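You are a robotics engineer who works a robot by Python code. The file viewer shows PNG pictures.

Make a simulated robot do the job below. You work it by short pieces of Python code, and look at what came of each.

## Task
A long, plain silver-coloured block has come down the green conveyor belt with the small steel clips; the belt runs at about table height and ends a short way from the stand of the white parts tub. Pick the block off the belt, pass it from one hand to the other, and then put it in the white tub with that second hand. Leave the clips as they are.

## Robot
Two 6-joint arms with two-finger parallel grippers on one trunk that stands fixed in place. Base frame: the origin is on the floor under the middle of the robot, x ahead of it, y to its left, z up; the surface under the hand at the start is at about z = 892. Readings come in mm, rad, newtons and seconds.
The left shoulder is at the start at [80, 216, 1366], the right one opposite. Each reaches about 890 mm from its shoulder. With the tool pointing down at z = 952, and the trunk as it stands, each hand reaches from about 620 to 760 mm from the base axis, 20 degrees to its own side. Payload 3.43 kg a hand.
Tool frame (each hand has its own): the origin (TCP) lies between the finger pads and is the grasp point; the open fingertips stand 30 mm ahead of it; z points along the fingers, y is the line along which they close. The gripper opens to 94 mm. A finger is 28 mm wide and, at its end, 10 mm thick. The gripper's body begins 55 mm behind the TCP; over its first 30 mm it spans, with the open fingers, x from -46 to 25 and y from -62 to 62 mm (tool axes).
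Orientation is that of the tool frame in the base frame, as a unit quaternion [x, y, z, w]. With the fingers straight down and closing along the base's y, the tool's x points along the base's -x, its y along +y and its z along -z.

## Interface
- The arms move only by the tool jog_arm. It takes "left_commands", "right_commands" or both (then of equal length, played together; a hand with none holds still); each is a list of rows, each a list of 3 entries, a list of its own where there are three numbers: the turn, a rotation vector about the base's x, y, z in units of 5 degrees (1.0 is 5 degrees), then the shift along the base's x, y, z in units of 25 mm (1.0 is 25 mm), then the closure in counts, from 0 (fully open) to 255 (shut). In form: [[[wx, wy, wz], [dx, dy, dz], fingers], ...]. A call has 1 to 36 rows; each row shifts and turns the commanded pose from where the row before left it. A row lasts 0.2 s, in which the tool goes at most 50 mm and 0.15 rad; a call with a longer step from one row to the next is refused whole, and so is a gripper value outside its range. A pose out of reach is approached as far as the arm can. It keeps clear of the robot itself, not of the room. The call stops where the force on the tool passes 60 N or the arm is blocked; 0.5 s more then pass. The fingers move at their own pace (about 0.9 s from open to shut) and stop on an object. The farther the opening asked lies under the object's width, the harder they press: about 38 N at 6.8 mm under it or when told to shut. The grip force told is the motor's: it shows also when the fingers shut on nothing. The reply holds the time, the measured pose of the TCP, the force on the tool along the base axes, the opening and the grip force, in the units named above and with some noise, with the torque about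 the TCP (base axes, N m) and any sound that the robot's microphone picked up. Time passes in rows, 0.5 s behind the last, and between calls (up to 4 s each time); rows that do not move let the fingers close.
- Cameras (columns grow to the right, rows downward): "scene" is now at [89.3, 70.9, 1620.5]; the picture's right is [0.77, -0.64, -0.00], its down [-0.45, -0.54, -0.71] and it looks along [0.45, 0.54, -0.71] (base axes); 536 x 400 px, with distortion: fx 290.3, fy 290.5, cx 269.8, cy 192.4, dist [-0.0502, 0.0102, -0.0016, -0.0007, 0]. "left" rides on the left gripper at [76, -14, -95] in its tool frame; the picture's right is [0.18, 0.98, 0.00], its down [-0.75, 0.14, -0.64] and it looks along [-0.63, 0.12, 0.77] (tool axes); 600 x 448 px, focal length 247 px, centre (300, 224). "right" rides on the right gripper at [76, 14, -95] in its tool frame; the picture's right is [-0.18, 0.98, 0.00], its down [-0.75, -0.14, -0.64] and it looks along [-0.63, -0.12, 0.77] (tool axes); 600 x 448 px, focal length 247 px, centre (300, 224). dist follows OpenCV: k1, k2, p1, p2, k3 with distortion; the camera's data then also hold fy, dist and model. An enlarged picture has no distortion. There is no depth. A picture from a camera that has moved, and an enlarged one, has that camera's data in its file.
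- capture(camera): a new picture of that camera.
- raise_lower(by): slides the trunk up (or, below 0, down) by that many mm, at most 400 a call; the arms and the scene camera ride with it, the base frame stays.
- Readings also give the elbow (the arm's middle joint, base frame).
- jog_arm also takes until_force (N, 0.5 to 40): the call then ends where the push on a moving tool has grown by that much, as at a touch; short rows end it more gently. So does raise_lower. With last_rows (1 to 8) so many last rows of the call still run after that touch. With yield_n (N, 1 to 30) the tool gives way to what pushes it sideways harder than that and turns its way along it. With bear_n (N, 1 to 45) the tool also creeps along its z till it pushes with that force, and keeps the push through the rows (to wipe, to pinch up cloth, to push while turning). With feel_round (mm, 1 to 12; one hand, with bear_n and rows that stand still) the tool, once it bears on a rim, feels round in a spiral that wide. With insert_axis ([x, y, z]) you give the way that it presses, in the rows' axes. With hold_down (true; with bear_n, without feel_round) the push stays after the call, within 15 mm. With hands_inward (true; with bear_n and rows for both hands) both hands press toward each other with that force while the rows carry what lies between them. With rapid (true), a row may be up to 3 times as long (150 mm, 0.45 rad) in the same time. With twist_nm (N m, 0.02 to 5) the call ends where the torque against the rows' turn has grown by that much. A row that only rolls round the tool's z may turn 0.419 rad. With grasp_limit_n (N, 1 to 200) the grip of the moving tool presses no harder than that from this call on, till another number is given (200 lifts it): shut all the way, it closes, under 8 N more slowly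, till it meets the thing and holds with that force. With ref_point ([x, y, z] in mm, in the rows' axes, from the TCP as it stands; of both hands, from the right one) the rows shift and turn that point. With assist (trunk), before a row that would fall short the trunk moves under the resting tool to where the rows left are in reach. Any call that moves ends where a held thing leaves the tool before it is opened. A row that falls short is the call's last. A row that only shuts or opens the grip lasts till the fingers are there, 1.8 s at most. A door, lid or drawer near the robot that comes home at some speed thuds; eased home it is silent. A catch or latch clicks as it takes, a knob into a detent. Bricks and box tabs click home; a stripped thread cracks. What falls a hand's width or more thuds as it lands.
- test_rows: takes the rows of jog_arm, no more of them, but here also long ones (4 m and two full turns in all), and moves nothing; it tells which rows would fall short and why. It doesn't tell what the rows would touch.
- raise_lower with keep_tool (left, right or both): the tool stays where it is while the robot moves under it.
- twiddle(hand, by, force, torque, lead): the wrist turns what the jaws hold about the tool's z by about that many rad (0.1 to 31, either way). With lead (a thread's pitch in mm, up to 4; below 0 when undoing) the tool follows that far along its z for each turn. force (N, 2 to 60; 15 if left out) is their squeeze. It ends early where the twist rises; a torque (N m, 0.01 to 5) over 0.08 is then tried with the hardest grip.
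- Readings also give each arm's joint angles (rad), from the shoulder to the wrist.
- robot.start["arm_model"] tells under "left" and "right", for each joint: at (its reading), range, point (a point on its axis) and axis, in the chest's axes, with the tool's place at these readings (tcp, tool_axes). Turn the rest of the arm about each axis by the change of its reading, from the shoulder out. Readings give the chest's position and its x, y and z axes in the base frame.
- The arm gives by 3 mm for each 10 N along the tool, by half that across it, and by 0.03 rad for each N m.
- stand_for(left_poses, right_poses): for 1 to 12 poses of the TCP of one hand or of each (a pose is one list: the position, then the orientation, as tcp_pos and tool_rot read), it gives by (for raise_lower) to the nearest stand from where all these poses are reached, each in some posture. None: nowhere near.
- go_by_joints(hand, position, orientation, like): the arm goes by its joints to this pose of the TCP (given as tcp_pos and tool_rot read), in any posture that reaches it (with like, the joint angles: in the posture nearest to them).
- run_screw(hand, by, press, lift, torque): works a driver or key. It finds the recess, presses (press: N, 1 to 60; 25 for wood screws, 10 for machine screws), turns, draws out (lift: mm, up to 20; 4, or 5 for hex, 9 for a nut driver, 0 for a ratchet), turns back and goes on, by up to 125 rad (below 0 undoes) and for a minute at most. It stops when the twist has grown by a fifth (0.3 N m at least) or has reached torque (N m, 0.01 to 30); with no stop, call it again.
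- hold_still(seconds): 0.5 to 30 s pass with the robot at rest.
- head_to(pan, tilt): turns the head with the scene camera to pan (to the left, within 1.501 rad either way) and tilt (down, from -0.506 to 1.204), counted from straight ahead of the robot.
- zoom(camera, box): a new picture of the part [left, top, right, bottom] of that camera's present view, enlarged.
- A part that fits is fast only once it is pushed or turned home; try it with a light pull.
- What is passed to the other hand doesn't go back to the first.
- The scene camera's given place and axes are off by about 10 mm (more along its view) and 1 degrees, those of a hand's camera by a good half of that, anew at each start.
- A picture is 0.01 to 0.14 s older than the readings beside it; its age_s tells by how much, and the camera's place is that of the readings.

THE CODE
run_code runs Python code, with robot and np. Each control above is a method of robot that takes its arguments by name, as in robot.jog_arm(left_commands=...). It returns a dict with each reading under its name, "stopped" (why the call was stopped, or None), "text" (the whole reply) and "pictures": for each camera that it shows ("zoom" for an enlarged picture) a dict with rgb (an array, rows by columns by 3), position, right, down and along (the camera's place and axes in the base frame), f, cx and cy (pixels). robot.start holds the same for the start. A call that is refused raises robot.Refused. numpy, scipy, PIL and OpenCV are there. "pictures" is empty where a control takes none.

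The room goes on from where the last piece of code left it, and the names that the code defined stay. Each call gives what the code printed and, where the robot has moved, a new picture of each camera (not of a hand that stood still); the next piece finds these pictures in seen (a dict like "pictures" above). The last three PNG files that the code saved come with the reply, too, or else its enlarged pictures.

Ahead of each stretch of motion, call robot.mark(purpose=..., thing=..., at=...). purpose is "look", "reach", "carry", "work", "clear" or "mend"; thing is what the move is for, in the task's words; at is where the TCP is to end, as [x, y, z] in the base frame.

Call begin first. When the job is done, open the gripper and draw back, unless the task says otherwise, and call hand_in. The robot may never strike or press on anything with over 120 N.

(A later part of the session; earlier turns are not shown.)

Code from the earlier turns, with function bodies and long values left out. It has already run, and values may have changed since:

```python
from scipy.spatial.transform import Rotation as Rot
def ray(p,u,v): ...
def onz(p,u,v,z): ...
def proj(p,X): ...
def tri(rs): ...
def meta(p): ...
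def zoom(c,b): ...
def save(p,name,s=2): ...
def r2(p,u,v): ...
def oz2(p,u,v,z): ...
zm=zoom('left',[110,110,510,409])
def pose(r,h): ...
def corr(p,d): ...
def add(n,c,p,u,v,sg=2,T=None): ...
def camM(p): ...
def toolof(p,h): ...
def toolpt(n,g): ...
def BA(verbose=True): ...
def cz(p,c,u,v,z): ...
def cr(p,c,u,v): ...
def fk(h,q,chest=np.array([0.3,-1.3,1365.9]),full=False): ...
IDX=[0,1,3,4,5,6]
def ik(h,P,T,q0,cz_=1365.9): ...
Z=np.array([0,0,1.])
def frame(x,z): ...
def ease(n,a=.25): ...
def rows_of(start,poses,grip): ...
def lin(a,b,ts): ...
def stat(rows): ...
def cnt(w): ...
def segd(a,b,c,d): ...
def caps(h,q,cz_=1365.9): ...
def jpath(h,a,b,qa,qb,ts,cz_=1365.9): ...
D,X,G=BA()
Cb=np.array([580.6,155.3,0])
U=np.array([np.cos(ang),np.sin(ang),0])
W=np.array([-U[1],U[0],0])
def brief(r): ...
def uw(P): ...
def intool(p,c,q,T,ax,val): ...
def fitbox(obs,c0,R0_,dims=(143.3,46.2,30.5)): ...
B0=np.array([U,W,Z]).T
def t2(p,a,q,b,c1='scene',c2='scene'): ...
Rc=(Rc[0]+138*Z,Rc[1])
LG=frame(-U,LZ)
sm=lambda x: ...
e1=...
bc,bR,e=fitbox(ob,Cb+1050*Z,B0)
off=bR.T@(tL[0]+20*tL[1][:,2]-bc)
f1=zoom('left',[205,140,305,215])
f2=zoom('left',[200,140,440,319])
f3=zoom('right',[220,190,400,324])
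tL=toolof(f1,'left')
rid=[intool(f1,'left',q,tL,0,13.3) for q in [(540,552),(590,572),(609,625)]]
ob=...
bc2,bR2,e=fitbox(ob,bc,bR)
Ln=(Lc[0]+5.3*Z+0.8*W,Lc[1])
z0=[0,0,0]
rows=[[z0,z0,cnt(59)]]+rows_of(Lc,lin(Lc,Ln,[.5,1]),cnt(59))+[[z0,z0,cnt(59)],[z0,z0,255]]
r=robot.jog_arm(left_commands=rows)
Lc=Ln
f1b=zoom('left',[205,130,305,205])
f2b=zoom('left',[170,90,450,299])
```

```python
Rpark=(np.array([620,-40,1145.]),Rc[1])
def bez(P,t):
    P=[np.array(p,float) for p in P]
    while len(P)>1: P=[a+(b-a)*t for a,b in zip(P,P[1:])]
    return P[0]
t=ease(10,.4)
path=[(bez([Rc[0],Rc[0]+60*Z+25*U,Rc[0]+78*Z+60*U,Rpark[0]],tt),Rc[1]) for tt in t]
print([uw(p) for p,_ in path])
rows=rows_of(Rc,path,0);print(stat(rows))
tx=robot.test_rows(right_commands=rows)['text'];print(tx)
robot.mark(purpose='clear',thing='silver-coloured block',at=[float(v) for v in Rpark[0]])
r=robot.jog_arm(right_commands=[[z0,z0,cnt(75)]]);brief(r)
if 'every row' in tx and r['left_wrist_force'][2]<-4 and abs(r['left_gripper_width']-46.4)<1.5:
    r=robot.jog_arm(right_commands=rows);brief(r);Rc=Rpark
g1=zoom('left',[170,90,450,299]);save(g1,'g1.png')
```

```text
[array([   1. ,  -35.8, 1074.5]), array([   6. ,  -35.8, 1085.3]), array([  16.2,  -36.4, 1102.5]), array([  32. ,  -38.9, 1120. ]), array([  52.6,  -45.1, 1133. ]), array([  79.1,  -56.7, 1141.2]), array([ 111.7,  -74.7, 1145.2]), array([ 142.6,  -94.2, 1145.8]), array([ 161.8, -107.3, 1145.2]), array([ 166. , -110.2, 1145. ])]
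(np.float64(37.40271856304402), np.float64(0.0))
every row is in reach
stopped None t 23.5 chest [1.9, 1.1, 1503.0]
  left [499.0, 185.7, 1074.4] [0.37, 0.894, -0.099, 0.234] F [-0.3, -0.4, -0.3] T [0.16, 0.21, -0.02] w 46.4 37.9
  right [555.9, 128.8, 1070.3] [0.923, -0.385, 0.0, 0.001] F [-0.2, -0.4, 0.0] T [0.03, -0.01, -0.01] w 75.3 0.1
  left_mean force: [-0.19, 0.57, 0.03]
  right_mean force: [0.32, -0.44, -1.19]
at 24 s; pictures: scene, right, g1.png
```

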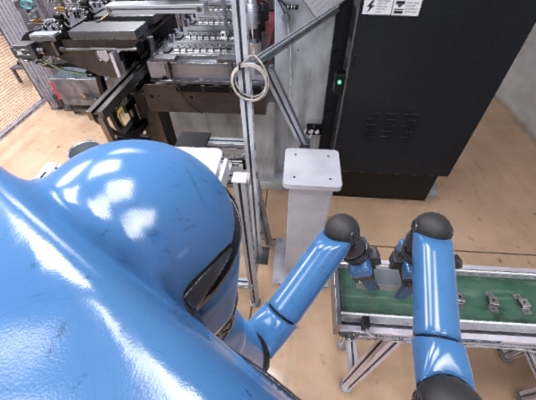

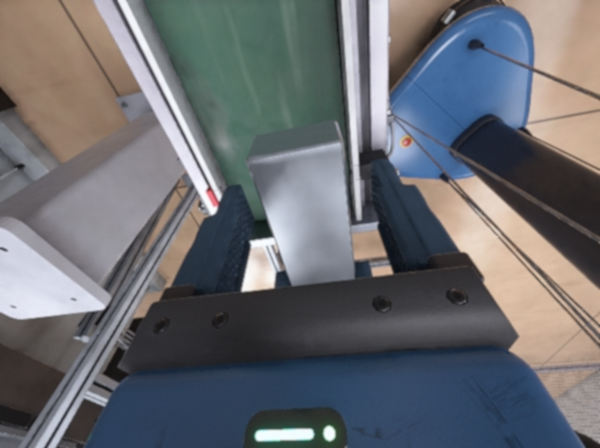

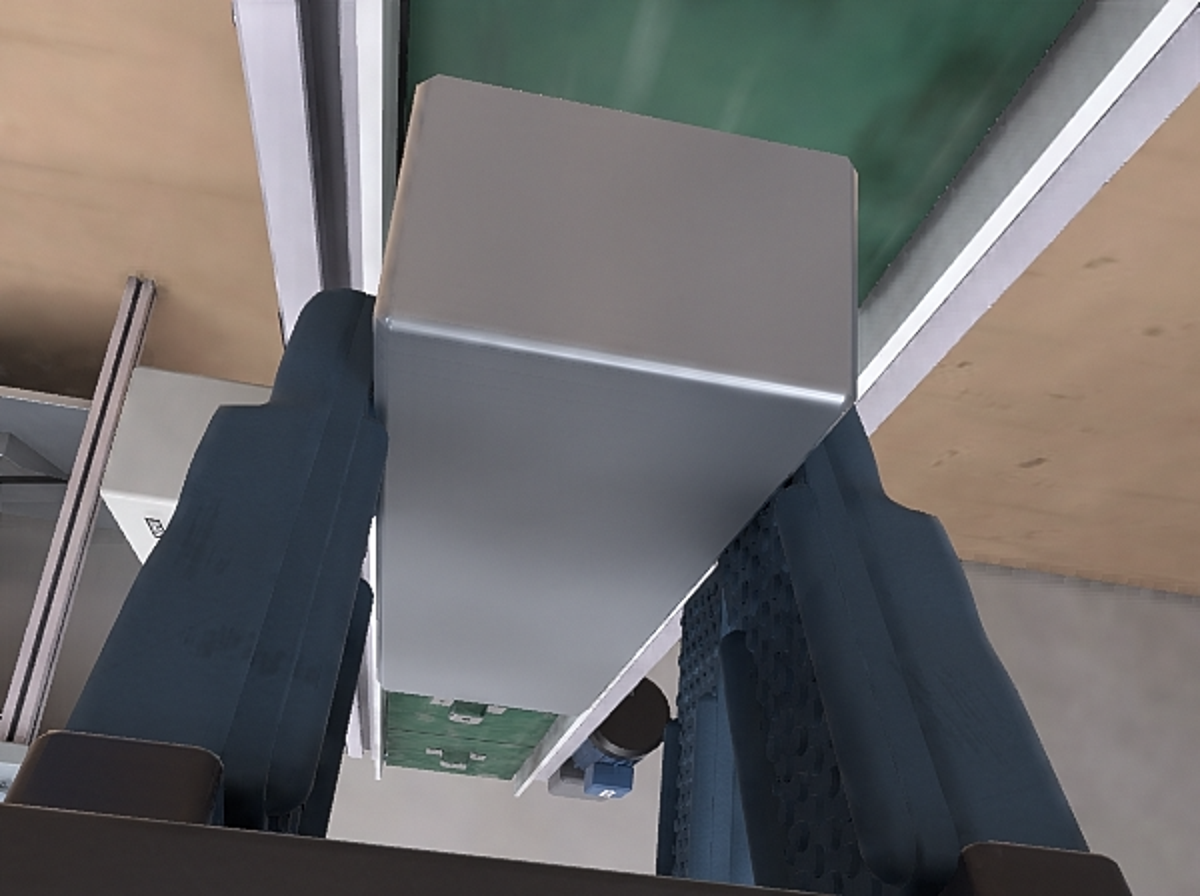

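```python
SH=np.array([80,215.5,0])
def dirv(a): return np.array([np.cos(np.radians(a)),np.sin(np.radians(a)),0])
def Lrot(az): return Rot.from_euler('z',az+45,degrees=True).as_matrix()@LG
def Lpose(rr_,ph,zw,az):
    R=Lrot(az);return SH+rr_*dirv(ph)+zw*Z+205*R[:,2],R
def Lpar(P,az):
    w=P[0]-205*P[1][:,2]-SH;return np.array([np.hypot(*w[:2]),np.degrees(np.arctan2(w[1],w[0])),w[2],az])
pa=Lpar(Lc,-45);pm=np.array([450,33,1372,88.]);print(pa)
t=ease(23,.22)
lpath=[Lc]*4+[Lpose(*(pa+(pm-pa)*np.array([tt,tt,1-(1-tt)**2,tt]))) for tt in t]
rpath=path+[Rpark]*(len(lpath)-len(path))
ql=np.array(r['left_joint angles']);qr=np.array(r['right_joint angles'])
for a,b in zip(rpath,lpath):
    qr,er=ik('right',*a,qr,1503);ql,el=ik('left',*b,ql,1503)
    ax=b[1]@LG.T@U;c_=b[0]+47*ax-27*Z
    d=min(segd(c[0],c[1],e[0],e[1])-c[2]-e[2] for c in caps('right',qr,1503) for e in caps('left',ql,1503))
    print(b[0].round(),ql[IDX].round(2),round(el,1),round(er,1),round(d),'far end',uw(c_+72*ax),'rtip',uw(a[0]-30*Z),'elbow',fk('left',ql,np.array([0,0,1503]),True)[2][3].round())
lr=rows_of(Lc,lpath,255);rr=rows_of(Rc,rpath,0);print(stat(lr),stat(rr))
tx=robot.test_rows(left_commands=lr,right_commands=rr)['text'];print(tx)
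```

```text
[ 349.597    7.247 1251.816  -45.   ]
[ 499.  187. 1074.] [ 0.13  0.03  2.    0.41 -1.69 -0.79] 0.0 0.0 -24 far end [  39.   -35.  1047.3] rtip [   1.   -35.8 1044.5] elbow [ 129.  222. 1142.]
[ 499.  187. 1074.] [ 0.13  0.03  2.    0.41 -1.69 -0.79] 0.0 0.0 -18 far end [  39.   -35.  1047.3] rtip [   6.   -35.8 1055.3] elbow [ 129.  222. 1142.]
[ 499.  187. 1074.] [ 0.13  0.03  2.    0.41 -1.69 -0.79] 0.0 0.0 -5 far end [  39.   -35.  1047.3] rtip [  16.2  -36.4 1072.5] elbow [ 129.  222. 1142.]
[ 499.  187. 1074.] [ 0.13  0.03  2.    0.41 -1.69 -0.79] 0.0 0.0 16 far end [  39.   -35.  1047.3] rtip [  32.   -38.9 1090. ] elbow [ 129.  222. 1142.]
[ 500.  188. 1075.] [ 0.13  0.04  2.    0.41 -1.69 -0.79] 0.0 0.0 40 far end [  38.8  -32.7 1048.1] rtip [  52.6  -45.1 1103. ] elbow [ 129.  222. 1142.]
[ 504.  194. 1079.] [ 0.14  0.04  2.01  0.4  -1.69 -0.76] 0.0 0.0 70 far end [  37.5  -21.5 1051.9] rtip [  79.1  -56.7 1111.2] elbow [ 132.  223. 1143.]
[ 511.  205. 1086.] [ 0.15  0.06  2.01  0.38 -1.69 -0.7 ] 0.0 0.0 109 far end [  34.1    0.2 1059.3] rtip [ 111.7  -74.7 1115.2] elbow [ 138.  225. 1144.]
[ 521.  222. 1096.] [ 0.17  0.08  2.02  0.34 -1.69 -0.62] 0.0 0.0 152 far end [  26.9   30.9 1069.3] rtip [ 142.6  -94.2 1115.8] elbow [ 146.  227. 1145.]
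[ 531.  242. 1107.] [ 0.2   0.11  2.02  0.3  -1.69 -0.53] 0.0 0.0 189 far end [  15.3   66.2 1080.4] rtip [ 161.8 -107.3 1115.2] elbow [ 155.  231. 1147.]
[ 539.  264. 1118.] [ 0.22  0.14  2.02  0.26 -1.7  -0.44] 0.0 0.0 207 far end [  -0.2  101.1 1091.1] rtip [ 166.  -110.2 1115. ] elbow [ 164.  234. 1149.]
[ 545.  286. 1128.] [ 0.25  0.16  2.02  0.21 -1.7  -0.35] 0.0 0.0 221 far end [ -19.2  134.3 1101.1] rtip [ 166.  -110.2 1115. ] elbow [ 172.  239. 1152.]
[ 550.  309. 1137.] [ 0.27  0.19  2.02  0.17 -1.71 -0.27] 0.0 0.0 237 far end [ -41.4  165.6 1110.4] rtip [ 166.  -110.2 1115. ] elbow [ 181.  243. 1154.]
[ 552.  332. 1146.] [ 0.29  0.22  2.02  0.12 -1.72 -0.18] 0.0 0.0 254 far end [ -66.5  194.5 1119. ] rtip [ 166.  -110.2 1115. ] elbow [ 188.  248. 1157.]
[ 553.  356. 1154.] [ 0.32  0.24  2.01  0.07 -1.73 -0.1 ] 0.0 0.0 270 far end [ -94.2  220.7 1126.9] rtip [ 166.  -110.2 1115. ] elbow [ 196.  254. 1160.]
[ 552.  379. 1161.] [ 0.34  0.26  2.    0.01 -1.74 -0.02] 0.0 0.0 272 far end [-124.3  244.  1134.1] rtip [ 166.  -110.2 1115. ] elbow [ 202.  259. 1163.]
[ 549.  402. 1168.] [ 0.37  0.29  1.99 -0.04 -1.76  0.06] 0.0 0.0 274 far end [-156.2  264.  1140.6] rtip [ 166.  -110.2 1115. ] elbow [ 209.  265. 1166.]
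[ 544.  424. 1173.] [ 0.39  0.31  1.98 -0.09 -1.77  0.13] 0.0 0.0 276 far end [-189.7  280.7 1146.4] rtip [ 166.  -110.2 1115. ] elbow [ 214.  271. 1169.]
[ 538.  446. 1178.] [ 0.41  0.33  1.97 -0.14 -1.79  0.21] 0.0 0.0 278 far end [-224.3  293.9 1151.5] rtip [ 166.  -110.2 1115. ] elbow [ 219.  277. 1172.]
[ 530.  467. 1183.] [ 0.44  0.35  1.95 -0.19 -1.81  0.28] 0.0 0.0 279 far end [-259.6  303.5 1155.8] rtip [ 166.  -110.2 1115. ] elbow [ 223.  283. 1175.]
[ 521.  487. 1187.] [ 0.46  0.37  1.94 -0.24 -1.83  0.36] 0.0 0.0 280 far end [-295.1  309.5 1159.5] rtip [ 166.  -110.2 1115. ] elbow [ 227.  289. 1178.]
[ 510.  505. 1190.] [ 0.49  0.38  1.92 -0.29 -1.85  0.43] 0.0 0.0 280 far end [-330.4  311.9 1162.5] rtip [ 166.  -110.2 1115. ] elbow [ 230.  295. 1181.]
[ 498.  523. 1192.] [ 0.51  0.4   1.9  -0.33 -1.87  0.51] 0.0 0.0 280 far end [-365.   310.7 1164.8] rtip [ 166.  -110.2 1115. ] elbow [ 232.  301. 1184.]
[ 485.  538. 1193.] [ 0.54  0.41  1.89 -0.38 -1.89  0.58] 0.0 0.0 280 far end [-397.9  306.4 1166.4] rtip [ 166.  -110.2 1115. ] elbow [ 234.  307. 1186.]
[ 474.  550. 1194.] [ 0.56  0.43  1.87 -0.41 -1.91  0.65] 0.0 0.0 280 far end [-424.9  300.2 1167.1] rtip [ 166.  -110.2 1115. ] elbow [ 236.  312. 1189.]
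[ 466.  558. 1194.] [ 0.57  0.43  1.86 -0.44 -1.92  0.69] 0.0 0.0 280 far end [-443.1  294.7 1167.4] rtip [ 166.  -110.2 1115. ] elbow [ 236.  316. 1190.]
[ 462.  562. 1194.] [ 0.58  0.44  1.85 -0.45 -1.93  0.71] 0.0 0.0 280 far end [-452.2  291.4 1167.5] rtip [ 166.  -110.2 1115. ] elbow [ 236.  318. 1191.]
[ 461.  563. 1194.] [ 0.58  0.44  1.85 -0.45 -1.93  0.72] 0.0 0.0 280 far end [-454.   290.8 1167.5] rtip [ 166.  -110.2 1115. ] elbow [ 236.  318. 1191.]
(np.float64(25.61339956036725), np.float64(0.1253668354351306)) (np.float64(37.40271856304402), np.float64(0.0))
every row is in reach
at 24 s; pictures: scene
```

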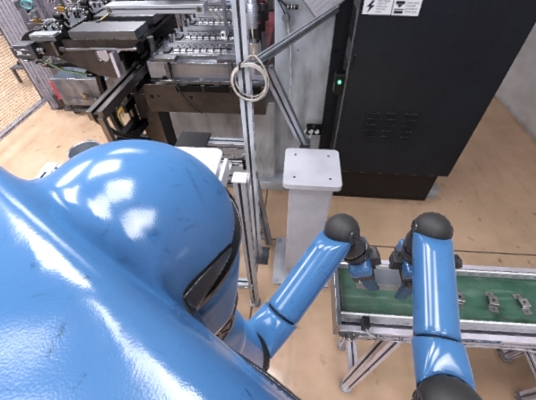

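```python
robot.mark(purpose='clear',thing='silver-coloured block',at=[float(v) for v in Rpark[0]])
r=robot.jog_arm(right_commands=rr[:10]);brief(r);Rc=Rpark
if r['stopped'] is None and abs(r['left_gripper_width']-46.4)<1:
    robot.mark(purpose='carry',thing='silver-coloured block',at=[225.,840.,1052.])
    r=robot.jog_arm(left_commands=lr[4:]);brief(r);Lc=lpath[-1]
    h1=zoom('left',[300,80,600,304]);save(h1,'h1.png')
```

```text
stopped None t 25.9 chest [1.9, 1.1, 1503.0]
  left [499.0, 185.8, 1074.4] [0.37, 0.894, -0.099, 0.234] F [0.3, -0.2, -0.7] T [0.2, 0.15, -0.01] w 46.4 38.1
  right [621.2, -41.3, 1144.1] [0.923, -0.385, -0.001, 0.0] F [-0.2, 0.3, 0.1] T [-0.03, 0.04, 0.03] w 93.9 0.1
stopped None t 30.7 chest [1.9, 1.7, 1503.0]
  left [460.4, 564.2, 1195.2] [-0.671, 0.696, 0.176, 0.184] F [-0.2, 1.1, -5.4] T [-0.32, 0.0, -0.02] w 46.4 37.8
  right [620.6, -41.0, 1144.4] [0.923, -0.385, 0.0, 0.001] F [0.3, 0.4, -0.2] T [0.01, 0.0, 0.0] w 93.9 0.0
at 31 s; pictures: scene, right, left, h1.png
```

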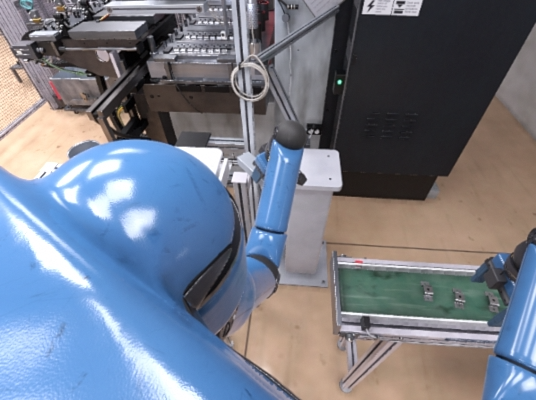

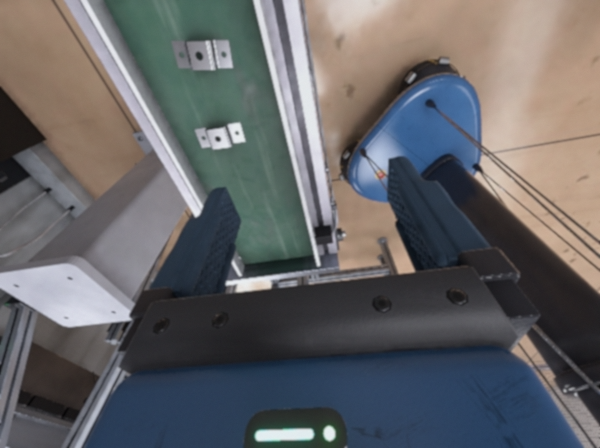

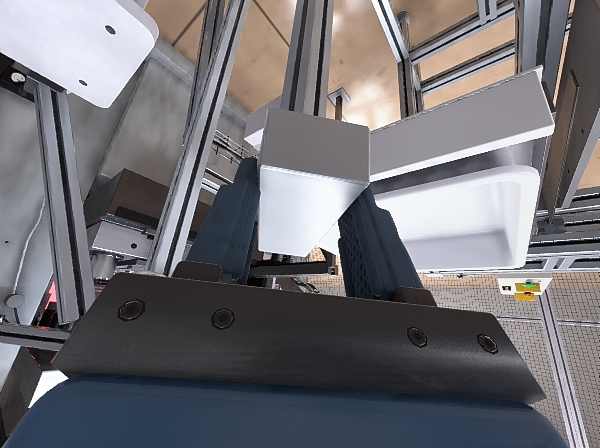

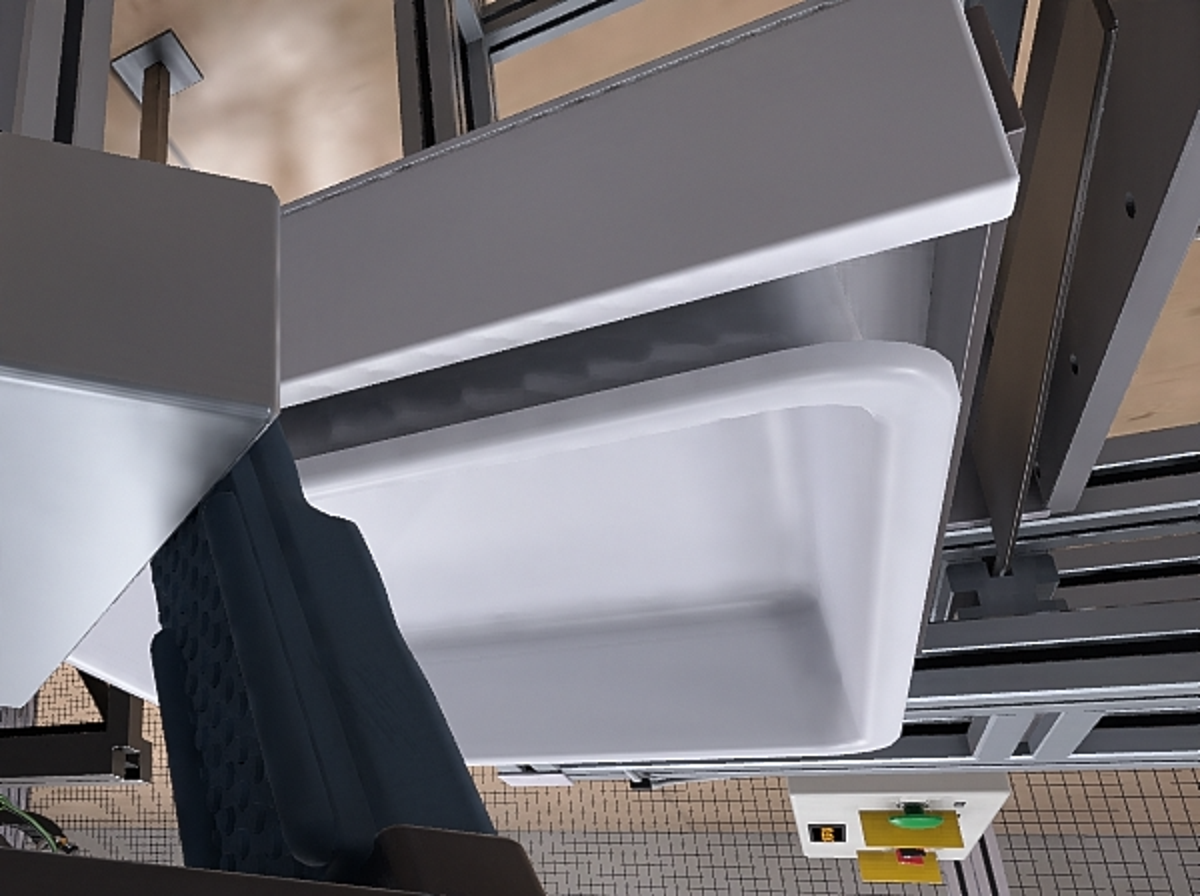

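```python
print('rim',[uw(cz(h1,'left',*q,1087)) for q in [(300,462),(830,343),(958,410),(903,725),(850,753),(480,765)]])
print('guide',[uw(cz(h1,'left',*q,1068)) for q in [(1017,178),(1010,217),(285,385)]],'bottom',[uw(cz(h1,'left',*q,1005)) for q in [(283,212),(830,5)]])
print('floor',[uw(cz(h1,'left',*q,1010)) for q in [(815,598),(420,640)]])
for z in (1020,1064,1100,1140):
    print(z,'sheet',[uw(cz(h1,'left',*q,z)) for q in [(1115,27),(1005,572)]],'plate',[uw(cz(h1,'left',*q,z)) for q in [(1198,225),(1072,512)]],'beam',[uw(cz(h1,'left',*q,z)) for q in [(915,695),(1198,680)]])
h2=zoom('left',[420,0,600,260]);save(h2['rgb'][::-1,::-1].copy(),'h2.png',2);print(h2['rgb'].shape)
save(seen['left']['rgb'][::-1,::-1].copy(),'h3.png',2)
h4=zoom('right',[210,200,430,320]);save(h4,'h4.png',2)
```

```text
rim [array([-556.9,  243.6, 1087. ]), array([-557.1,  115. , 1087. ]), array([-605.5,   90.4, 1087. ]), array([-963.2,   90.9, 1087. ]), array([-1029.6,   111.8,  1087. ]), array([-1032.2,   310. ,  1087. ])]
guide [array([-540. ,   81.7, 1068. ]), array([-553.8,   81.6, 1068. ]), array([-541.5,  241.8, 1068. ])] bottom [array([-537.9,  240.5, 1005. ]), array([-539.6,  102.1, 1005. ])]
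floor [array([-975.6,  114.8, 1010. ]), array([-976.7,  329.6, 1010. ])]
1020 sheet [array([-563.2,   54.9, 1020. ]), array([-936.2,   43. , 1020. ])] plate [array([-656.8,   27. , 1020. ]), array([-866.1,   28.1, 1020. ])] beam [array([-1173.2,    67.7,  1020. ]), array([-1175.2,   -58.7,  1020. ])]
1064 sheet [array([-507.9,   71.1, 1064. ]), array([-805.5,   61.6, 1064. ])] plate [array([-582.6,   48.9, 1064. ]), array([-749.6,   49.7, 1064. ])] beam [array([-994.6,   81.3, 1064. ]), array([-996.2,  -19.5, 1064. ])]
1100 sheet [array([-462.7,   84.3, 1100. ]), array([-698.6,   76.8, 1100. ])] plate [array([-521.9,   66.7, 1100. ]), array([-654.3,   67.4, 1100. ])] beam [array([-848.5,   92.4, 1100. ]), array([-849.8,   12.5, 1100. ])]
1140 sheet [array([-412.5,   99. , 1140. ]), array([-579.8,   93.7, 1140. ])] plate [array([-454.4,   86.6, 1140. ]), array([-548.4,   87. , 1140. ])] beam [array([-686.1,  104.8, 1140. ]), array([-687. ,   48.1, 1140. ])]
(448, 600, 3)
at 31 s; pictures: h2.png, h3.png, h4.png
```

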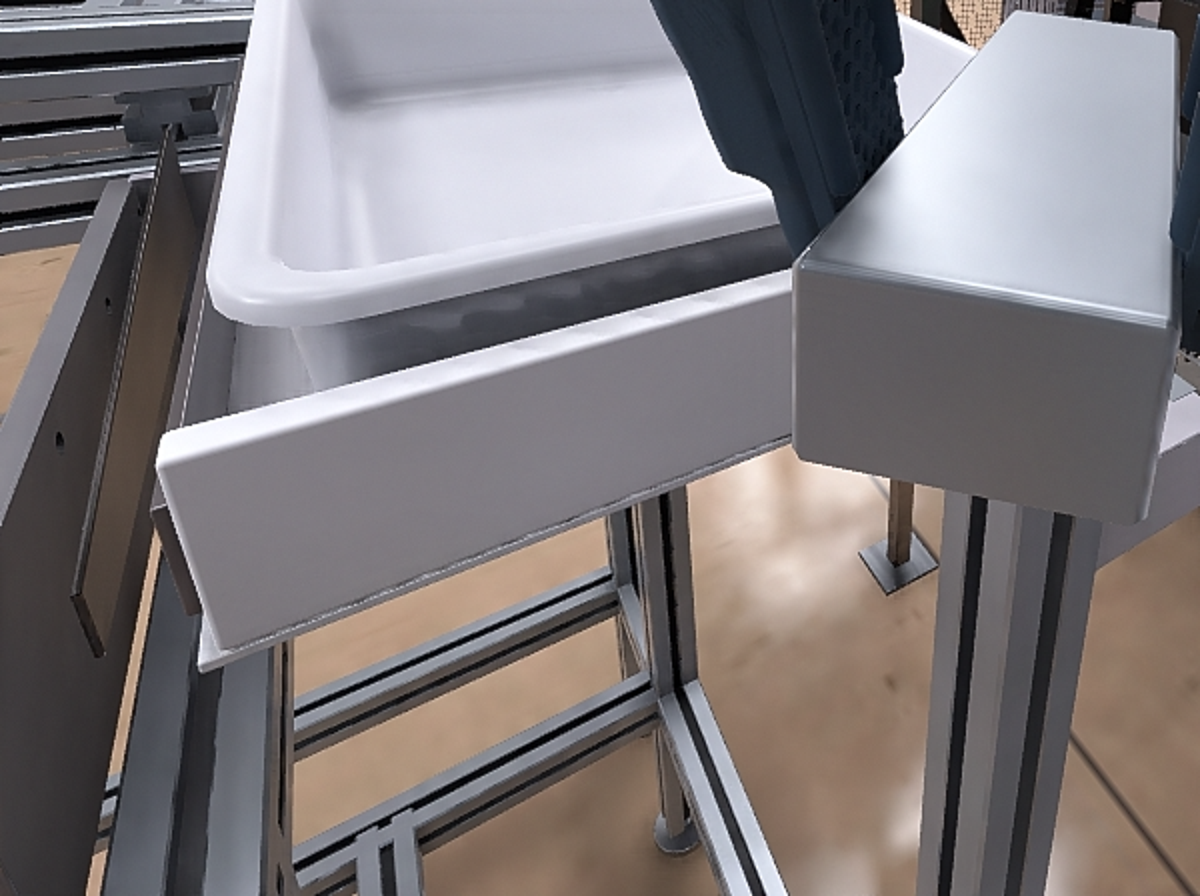

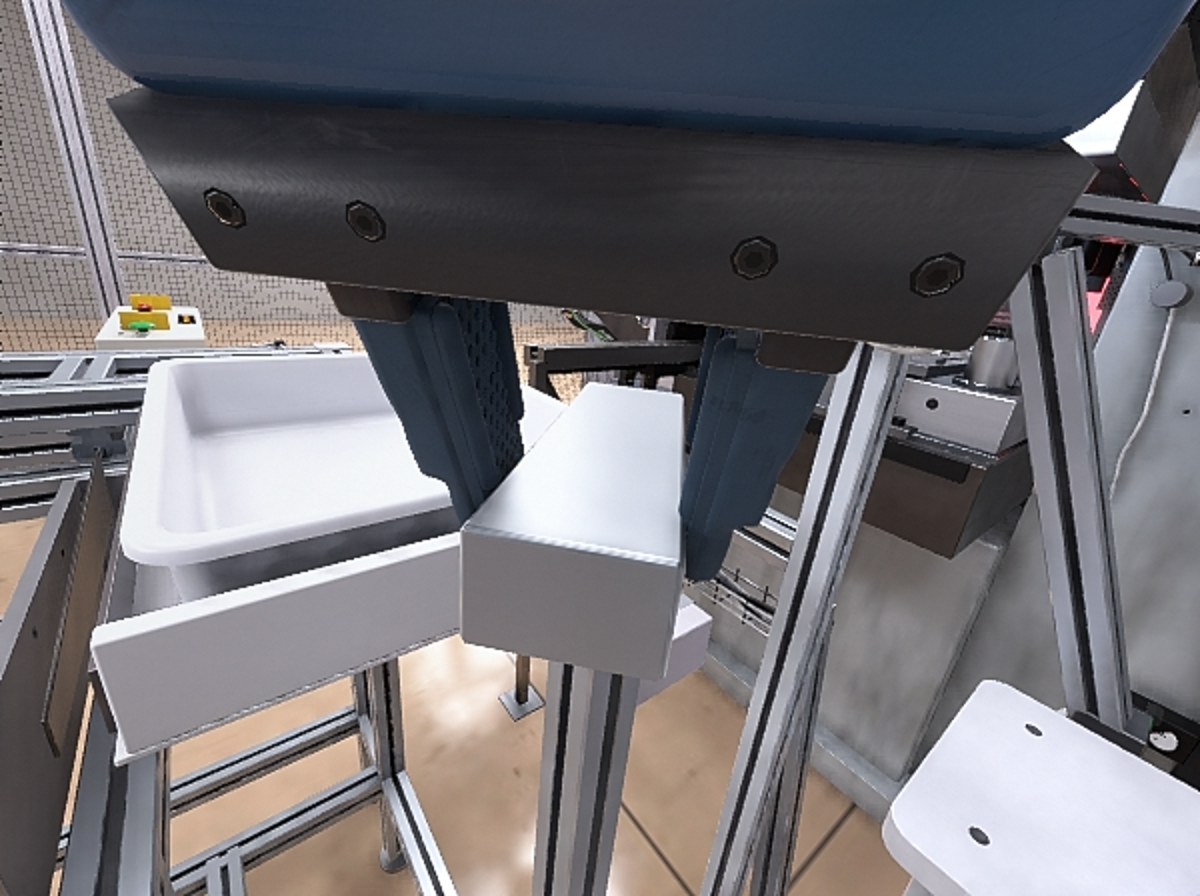

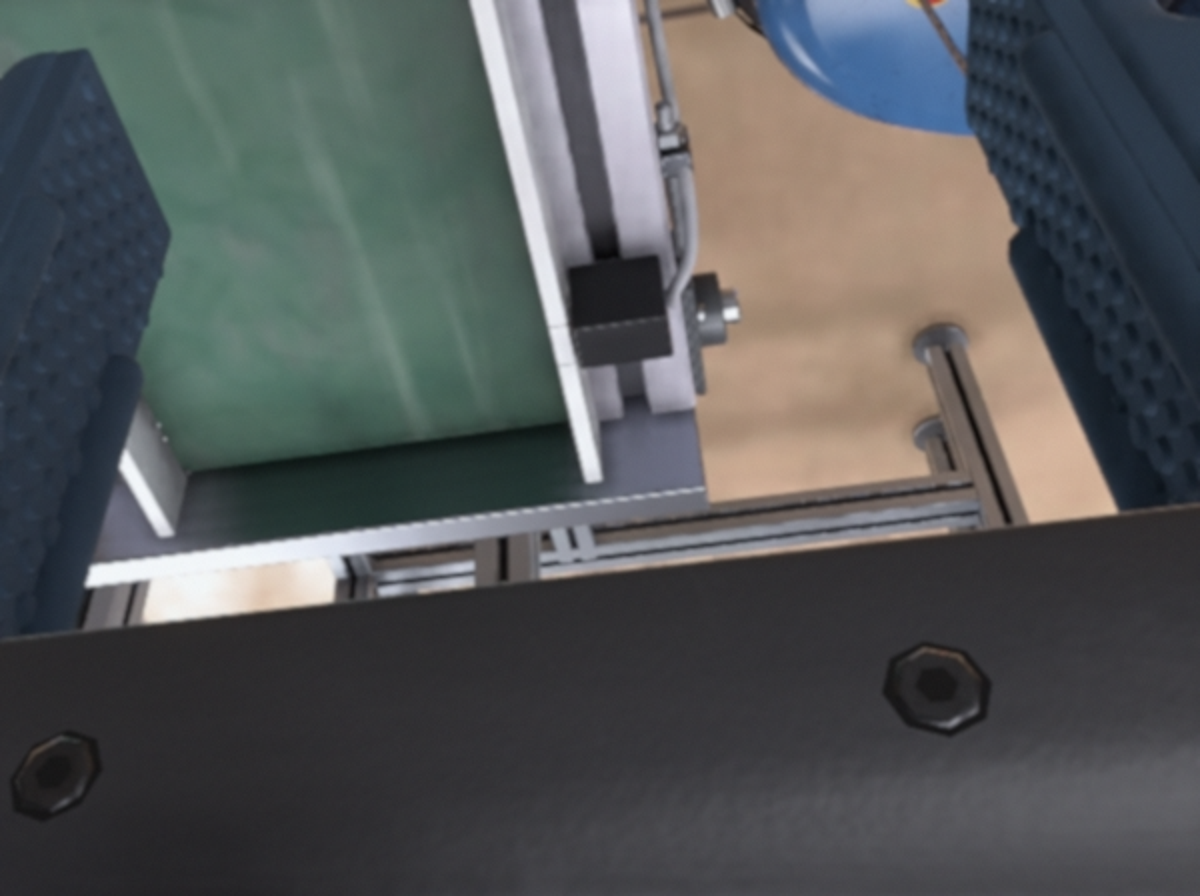

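```python
az=100;dv=dirv(az);Pt=Cb-785*U+265*W-47*dv+1088*Z;print(Pt)
P0=Lc[0];ctrl=[P0,np.r_[P0[:2]+.7*(Pt-P0)[:2],1196],np.r_[Pt[:2],1215],Pt]
ss=np.linspace(0,1,400);pp=np.array([bez(ctrl,x) for x in ss]);al_=np.r_[0,np.cumsum(np.linalg.norm(np.diff(pp,axis=0),axis=1))]
t=ease(19,.33)
lpath=[(bez(ctrl,np.interp(tt*al_[-1],al_,ss)),Lrot(88+12*min(1,tt/.8))) for tt in t]
ql=np.array(r['left_joint angles'])
for b in lpath:
    ql,el=ik('left',*b,ql,1503);pts=fk('left',ql,np.array([0,0,1503]),True)[2]
    print(uw(b[0]),ql[IDX].round(2),round(el,1),'cam',uw(b[0]+b[1]@[76,-14,-95]),'elbow',uw(pts[3]),'wrist',uw(pts[5]))
lr=rows_of(Lc,lpath,255);print(stat(lr))
tx=robot.test_rows(left_commands=lr)['text'];print(tx)
if 'every row' in tx:
    robot.mark(purpose='carry',thing='silver-coloured block',at=[float(Pt[0]),float(Pt[1]),1054.])
    r=robot.jog_arm(left_commands=lr);brief(r);Lc=lpath[-1]
```

```text
[ 221.066  851.476 1088.   ]
[-374.3  203.9 1194.5] [ 0.58  0.44  1.85 -0.45 -1.93  0.72] 0.0 cam [-286.7  130.6 1238.7] elbow [-358.9 -128.3 1190.8] wrist [-305.5  129.6 1372. ]
[-381.5  204.5 1194.5] [ 0.6   0.44  1.85 -0.45 -1.93  0.71] 0.0 cam [-293.6  131.6 1238.8] elbow [-361.8 -127.9 1190.6] wrist [-312.4  130.6 1372.1]
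[-396.1  205.8 1194.6] [ 0.63  0.44  1.85 -0.44 -1.92  0.69] 0.0 cam [-307.5  133.7 1238.9] elbow [-367.6 -127.2 1190.5] wrist [-326.3  132.6 1372.2]
[-417.9  207.9 1194.9] [ 0.67  0.44  1.85 -0.42 -1.91  0.67] 0.0 cam [-328.4  136.9 1239.2] elbow [-376.2 -125.8 1190.6] wrist [-347.2  135.5 1372.4]
[-445.7  210.4 1195.3] [ 0.73  0.44  1.85 -0.41 -1.9   0.64] 0.0 cam [-355.1  141.  1239.5] elbow [-387.2 -123.6 1191.4] wrist [-373.8  139.3 1372.8]
[-477.2  213.3 1195.7] [ 0.8   0.45  1.83 -0.39 -1.88  0.6 ] 0.0 cam [-385.3  145.6 1240. ] elbow [-399.8 -120.5 1193.1] wrist [-403.9  143.6 1373.3]
[-509.7  216.3 1196.1] [ 0.87  0.46  1.81 -0.36 -1.86  0.57] 0.0 cam [-416.4  150.4 1240.4] elbow [-413.  -116.8 1195.9] wrist [-435.   148.  1373.7]
[-542.1  219.3 1196.3] [ 0.93  0.48  1.78 -0.34 -1.83  0.54] 0.0 cam [-447.6  155.2 1240.6] elbow [-426.5 -112.6 1199.6] wrist [-466.1  152.5 1373.9]
[-574.5  222.2 1196.1] [ 1.    0.51  1.74 -0.32 -1.81  0.52] 0.0 cam [-478.7  160.  1240.3] elbow [-440.4 -108.2 1204.2] wrist [-497.2  157.  1373.6]
[-606.9  225.2 1194.9] [ 1.06  0.53  1.69 -0.3  -1.77  0.49] 0.0 cam [-509.9  164.9 1239.2] elbow [-454.6 -103.7 1209.8] wrist [-528.3  161.5 1372.4]
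[-639.2  228.2 1192.2] [ 1.11  0.56  1.63 -0.28 -1.73  0.47] 0.0 cam [-541.1  169.7 1236.5] elbow [-469.   -99.4 1216.1] wrist [-559.3  166.  1369.7]
[-671.1  231.1 1186.6] [ 1.17  0.59  1.55 -0.27 -1.68  0.46] 0.0 cam [-571.9  174.6 1230.9] elbow [-483.4  -95.7 1222.9] wrist [-590.   170.5 1364.2]
[-701.6  233.9 1175.8] [ 1.21  0.62  1.47 -0.25 -1.62  0.45] 0.0 cam [-601.3  179.3 1220.1] elbow [-496.8  -93.1 1229.5] wrist [-619.4  175.  1353.4]
[-726.4  236.2 1156.7] [ 1.25  0.64  1.37 -0.24 -1.54  0.44] 0.0 cam [-625.6  182.7 1201. ] elbow [-507.1  -92.9 1233.6] wrist [-643.6  178.1 1334.2]
[-740.   237.4 1132.5] [ 1.27  0.64  1.29 -0.23 -1.46  0.44] 0.0 cam [-639.2  183.9 1176.8] elbow [-511.8  -95.  1233.9] wrist [-657.2  179.4 1310.1]
[-745.   237.9 1111.2] [ 1.28  0.63  1.23 -0.23 -1.39  0.45] 0.0 cam [-644.2  184.4 1155.5] elbow [-512.7  -97.1 1232.6] wrist [-662.2  179.8 1288.8]
[-746.3  238.  1096.7] [ 1.28  0.63  1.19 -0.23 -1.35  0.46] 0.0 cam [-645.5  184.5 1140.9] elbow [-512.5  -98.6 1231.3] wrist [-663.5  179.9 1274.2]
[-746.5  238.  1089.4] [ 1.28  0.62  1.18 -0.23 -1.33  0.46] 0.0 cam [-645.6  184.5 1133.7] elbow [-512.2  -99.2 1230.7] wrist [-663.7  179.9 1267. ]
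[-746.5  238.  1088. ] [ 1.28  0.62  1.17 -0.23 -1.33  0.46] 0.0 cam [-645.6  184.5 1132.3] elbow [-512.1  -99.3 1230.6] wrist [-663.7  179.9 1265.5]
(np.float64(32.54690705708764), np.float64(0.01947894503549163))
every row is in reach
stopped None t 35.3 chest [-0.0, 1.4, 1502.9]
  left [220.8, 850.8, 1088.4] [0.741, -0.619, -0.199, -0.168] F [0.6, 1.2, -5.4] T [-0.25, -0.01, 0.02] w 46.4 37.6
  right [620.2, -40.5, 1144.6] [0.923, -0.385, 0.0, 0.001] F [0.8, -0.1, 0.8] T [-0.05, 0.01, -0.01] w 93.9 0.1
at 35 s; pictures: scene, left
```

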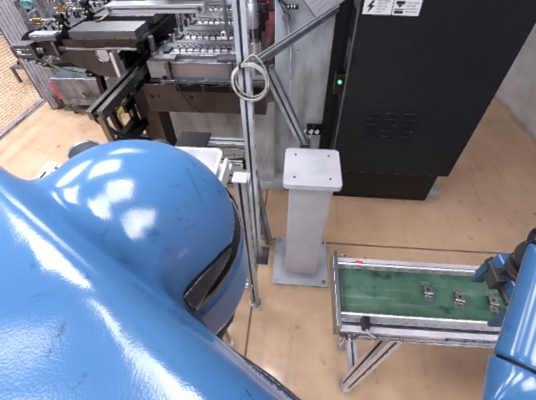

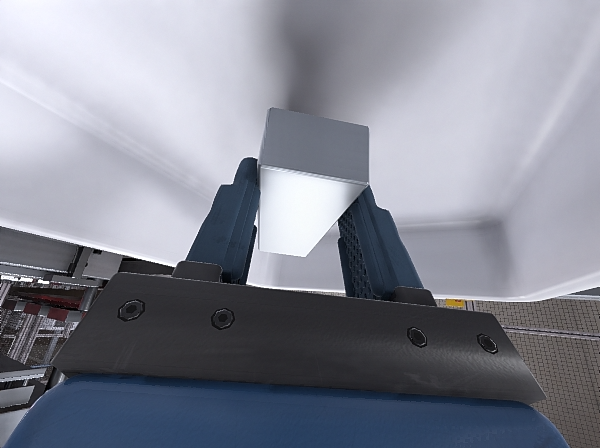

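```python
dz=[-3,-4.5,-4.5,-4.5,-4,-3]+[-2.5]*9
rows=[[z0,[0,0,d/25],255] for d in dz]
r=robot.jog_arm(left_commands=rows,until_force=5);brief(r)
i1=zoom('left',[170,60,450,269]);save(i1,'i1.png')
```

```text
stopped stopped in row 14 (left hand): the force on the tool changed by as much as was asked; the commanded pose now lies on the row's line, as far along as the tool got t 38.6 chest [0.1, 1.1, 1502.9]
  left [221.9, 851.9, 1053.9] [0.741, -0.619, -0.198, -0.168] F [-0.9, 0.3, -2.5] T [-0.26, -0.11, 0.02] w 46.4 38.3
  right [620.3, -40.8, 1144.5] [0.923, -0.385, 0.0, 0.001] F [0.4, -0.6, -0.4] T [0.0, -0.01, -0.03] w 93.9 0.0
at 39 s; pictures: scene, left, i1.png
```

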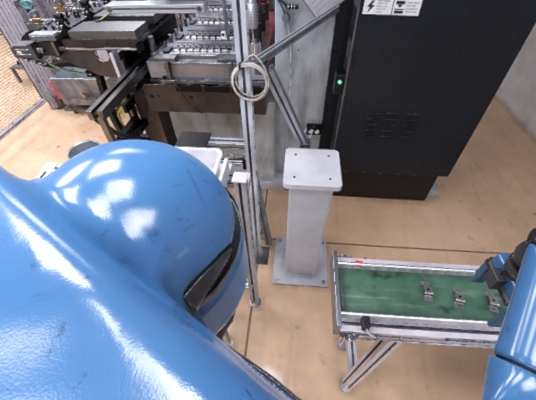

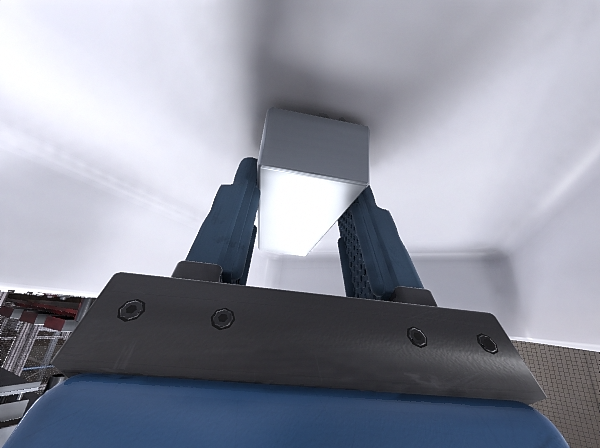

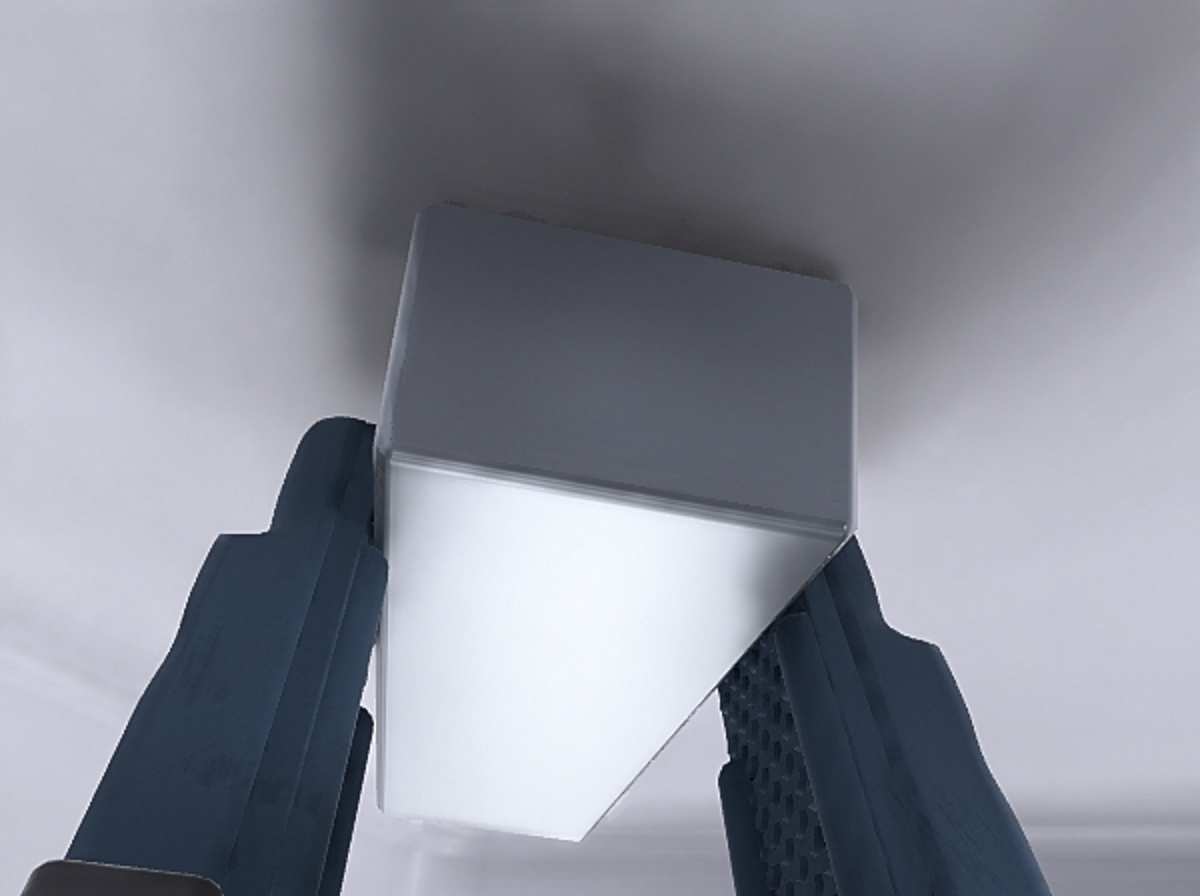

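```python
Lc=(np.array(r['left_tcp_pos']),Lc[1]);Le=(Lc[0]+150*Z-70*dv,Lc[1])
t=ease(9,.4);lpath=[(bez([Lc[0],Lc[0]+85*Z-15*dv,Le[0]],tt),Lc[1]) for tt in t]
rows=[[z0,z0,cnt(72)]]+rows_of(Lc,lpath,0)
tx=robot.test_rows(left_commands=rows)['text'];print(tx)
if 'every row' in tx:
    robot.mark(purpose='clear',thing='silver-coloured block',at=[float(v) for v in Le[0]])
    r=robot.jog_arm(left_commands=rows);brief(r);print(r['text'])
    j1=zoom('left',[100,0,500,299]);save(j1,'j1.png')
    j2=zoom('scene',[400,250,520,340]);save(j2,'j2.png')
    print([(n,(2*proj(corr(j2,D['scene']),X[n])).round()) for n in ('c1m','c2m','c3m')])
```

```text
every row is in reach
stopped None t 42.4 chest [0.3, 0.4, 1504.1]
  left [233.0, 782.4, 1202.0] [0.741, -0.62, -0.199, -0.166] F [0.4, -0.2, 0.4] T [0.0, -0.02, 0.01] w 94.2 0.1
  right [619.5, -40.1, 1143.8] [0.923, -0.385, 0.0, 0.001] F [-0.6, -0.4, -1.0] T [-0.01, -0.01, 0.02] w 93.9 0.1
clock: 42.4
left_tcp_pos: [233.0, 782.4, 1202.0]
left_tool_rot: [0.741, -0.62, -0.199, -0.166]
left_wrist_force: [0.4, -0.2, 0.4]
left_wrist_torque: [0.0, -0.02, 0.01]
left_gripper_width: 94.2
left_grasp_force: 0.1
left_joint angles: [1.22, 0.555, 0.0, 1.674, -0.258, -1.761, 0.417]
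left_elbow: [156.0, 423.5, 1214.8]
right_tcp_pos: [619.5, -40.1, 1143.8]
right_tool_rot: [0.923, -0.385, 0.0, 0.001]
right_wrist_force: [-0.6, -0.4, -1.0]
right_wrist_torque: [-0.01, -0.01, 0.02]
right_gripper_width: 93.9
right_grasp_force: 0.1
right_joint angles: [-0.314, 0.705, 0.0, 1.293, 0.0, -1.998, -2.039]
right_elbow: [329.6, -136.5, 1254.5]
left joints allow a turn about the tool's z of: [3.316, -2.443]
trunk travel left (down, up): [-835.0, 5.0]
chest position: [0.3, 0.4, 1504.1]
chest axes: [[1.0, 0.0, -0.0002], [0.0, 1.0, -0.0002], [0.0002, 0.0002, 1.0]]
head pan, tilt: [0.878, 0.785]
[('c1m', array([245., 332.])), ('c2m', array([521., 400.])), ('c3m', array([821., 436.]))]
at 42 s; pictures: scene, left, j1.png, j2.png
```

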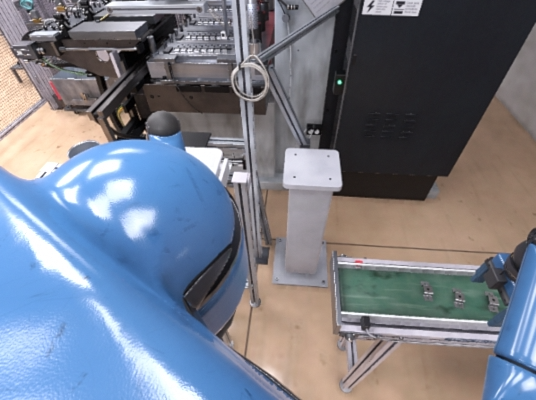

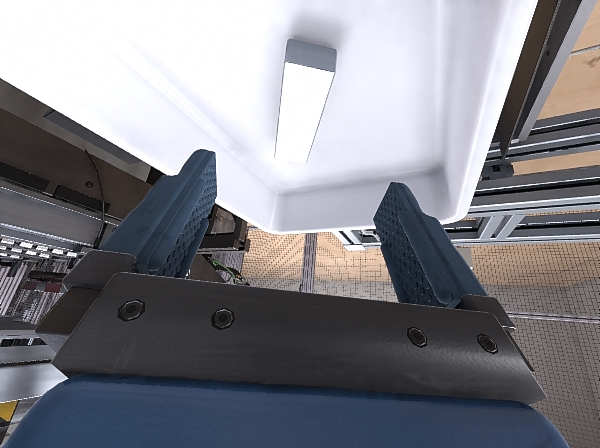

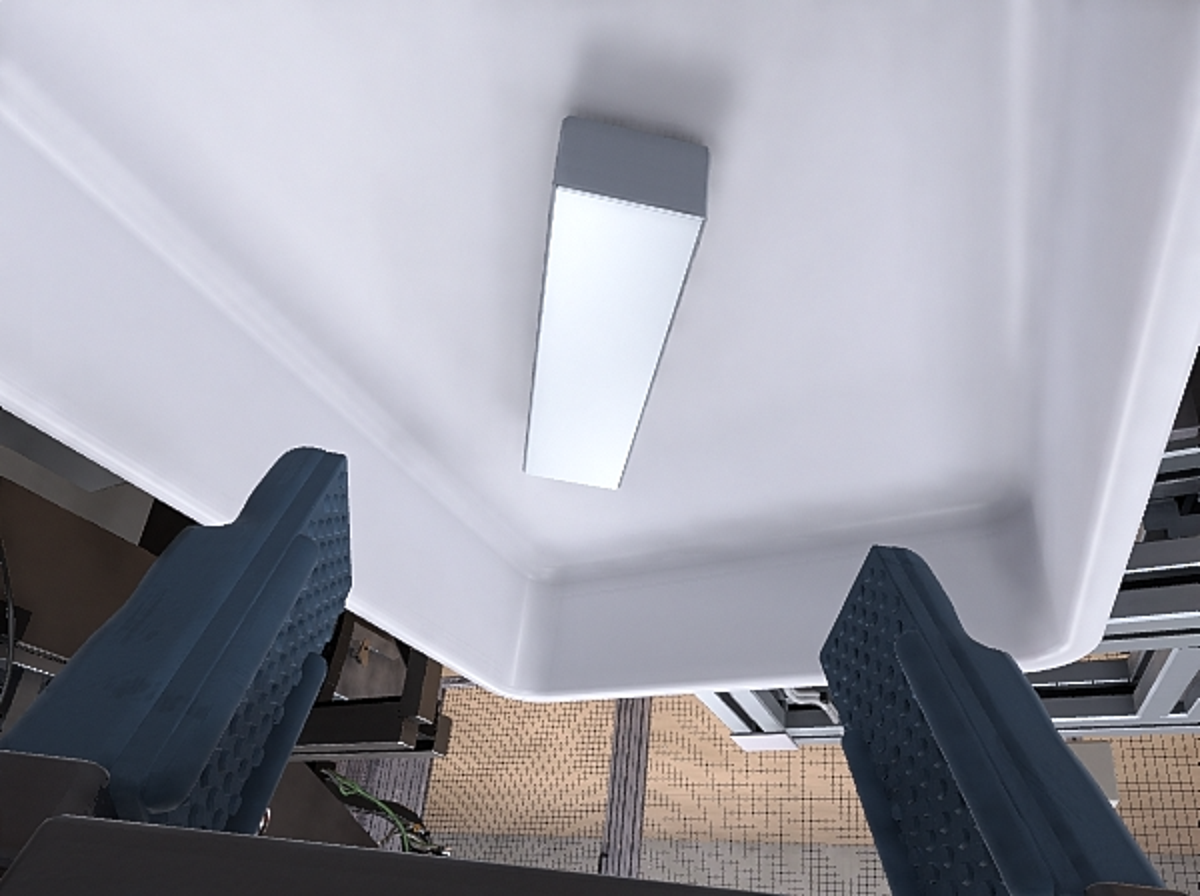

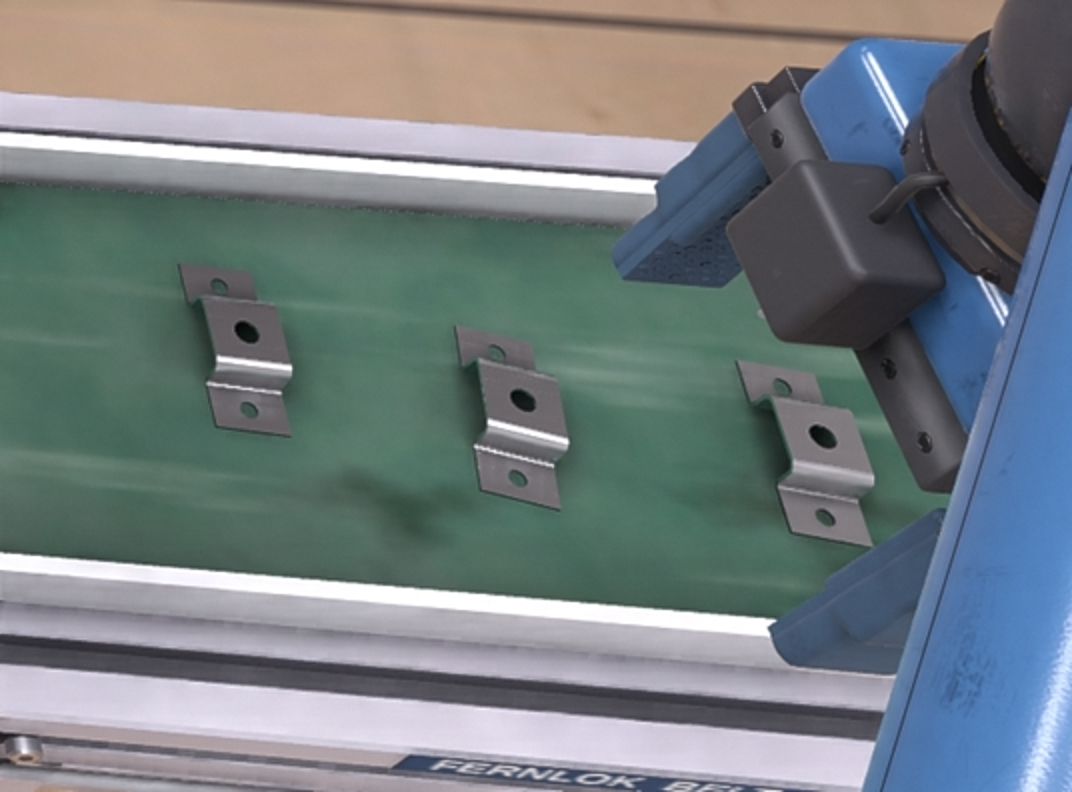

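Request:
hand_in()

```text
Handed in.
```

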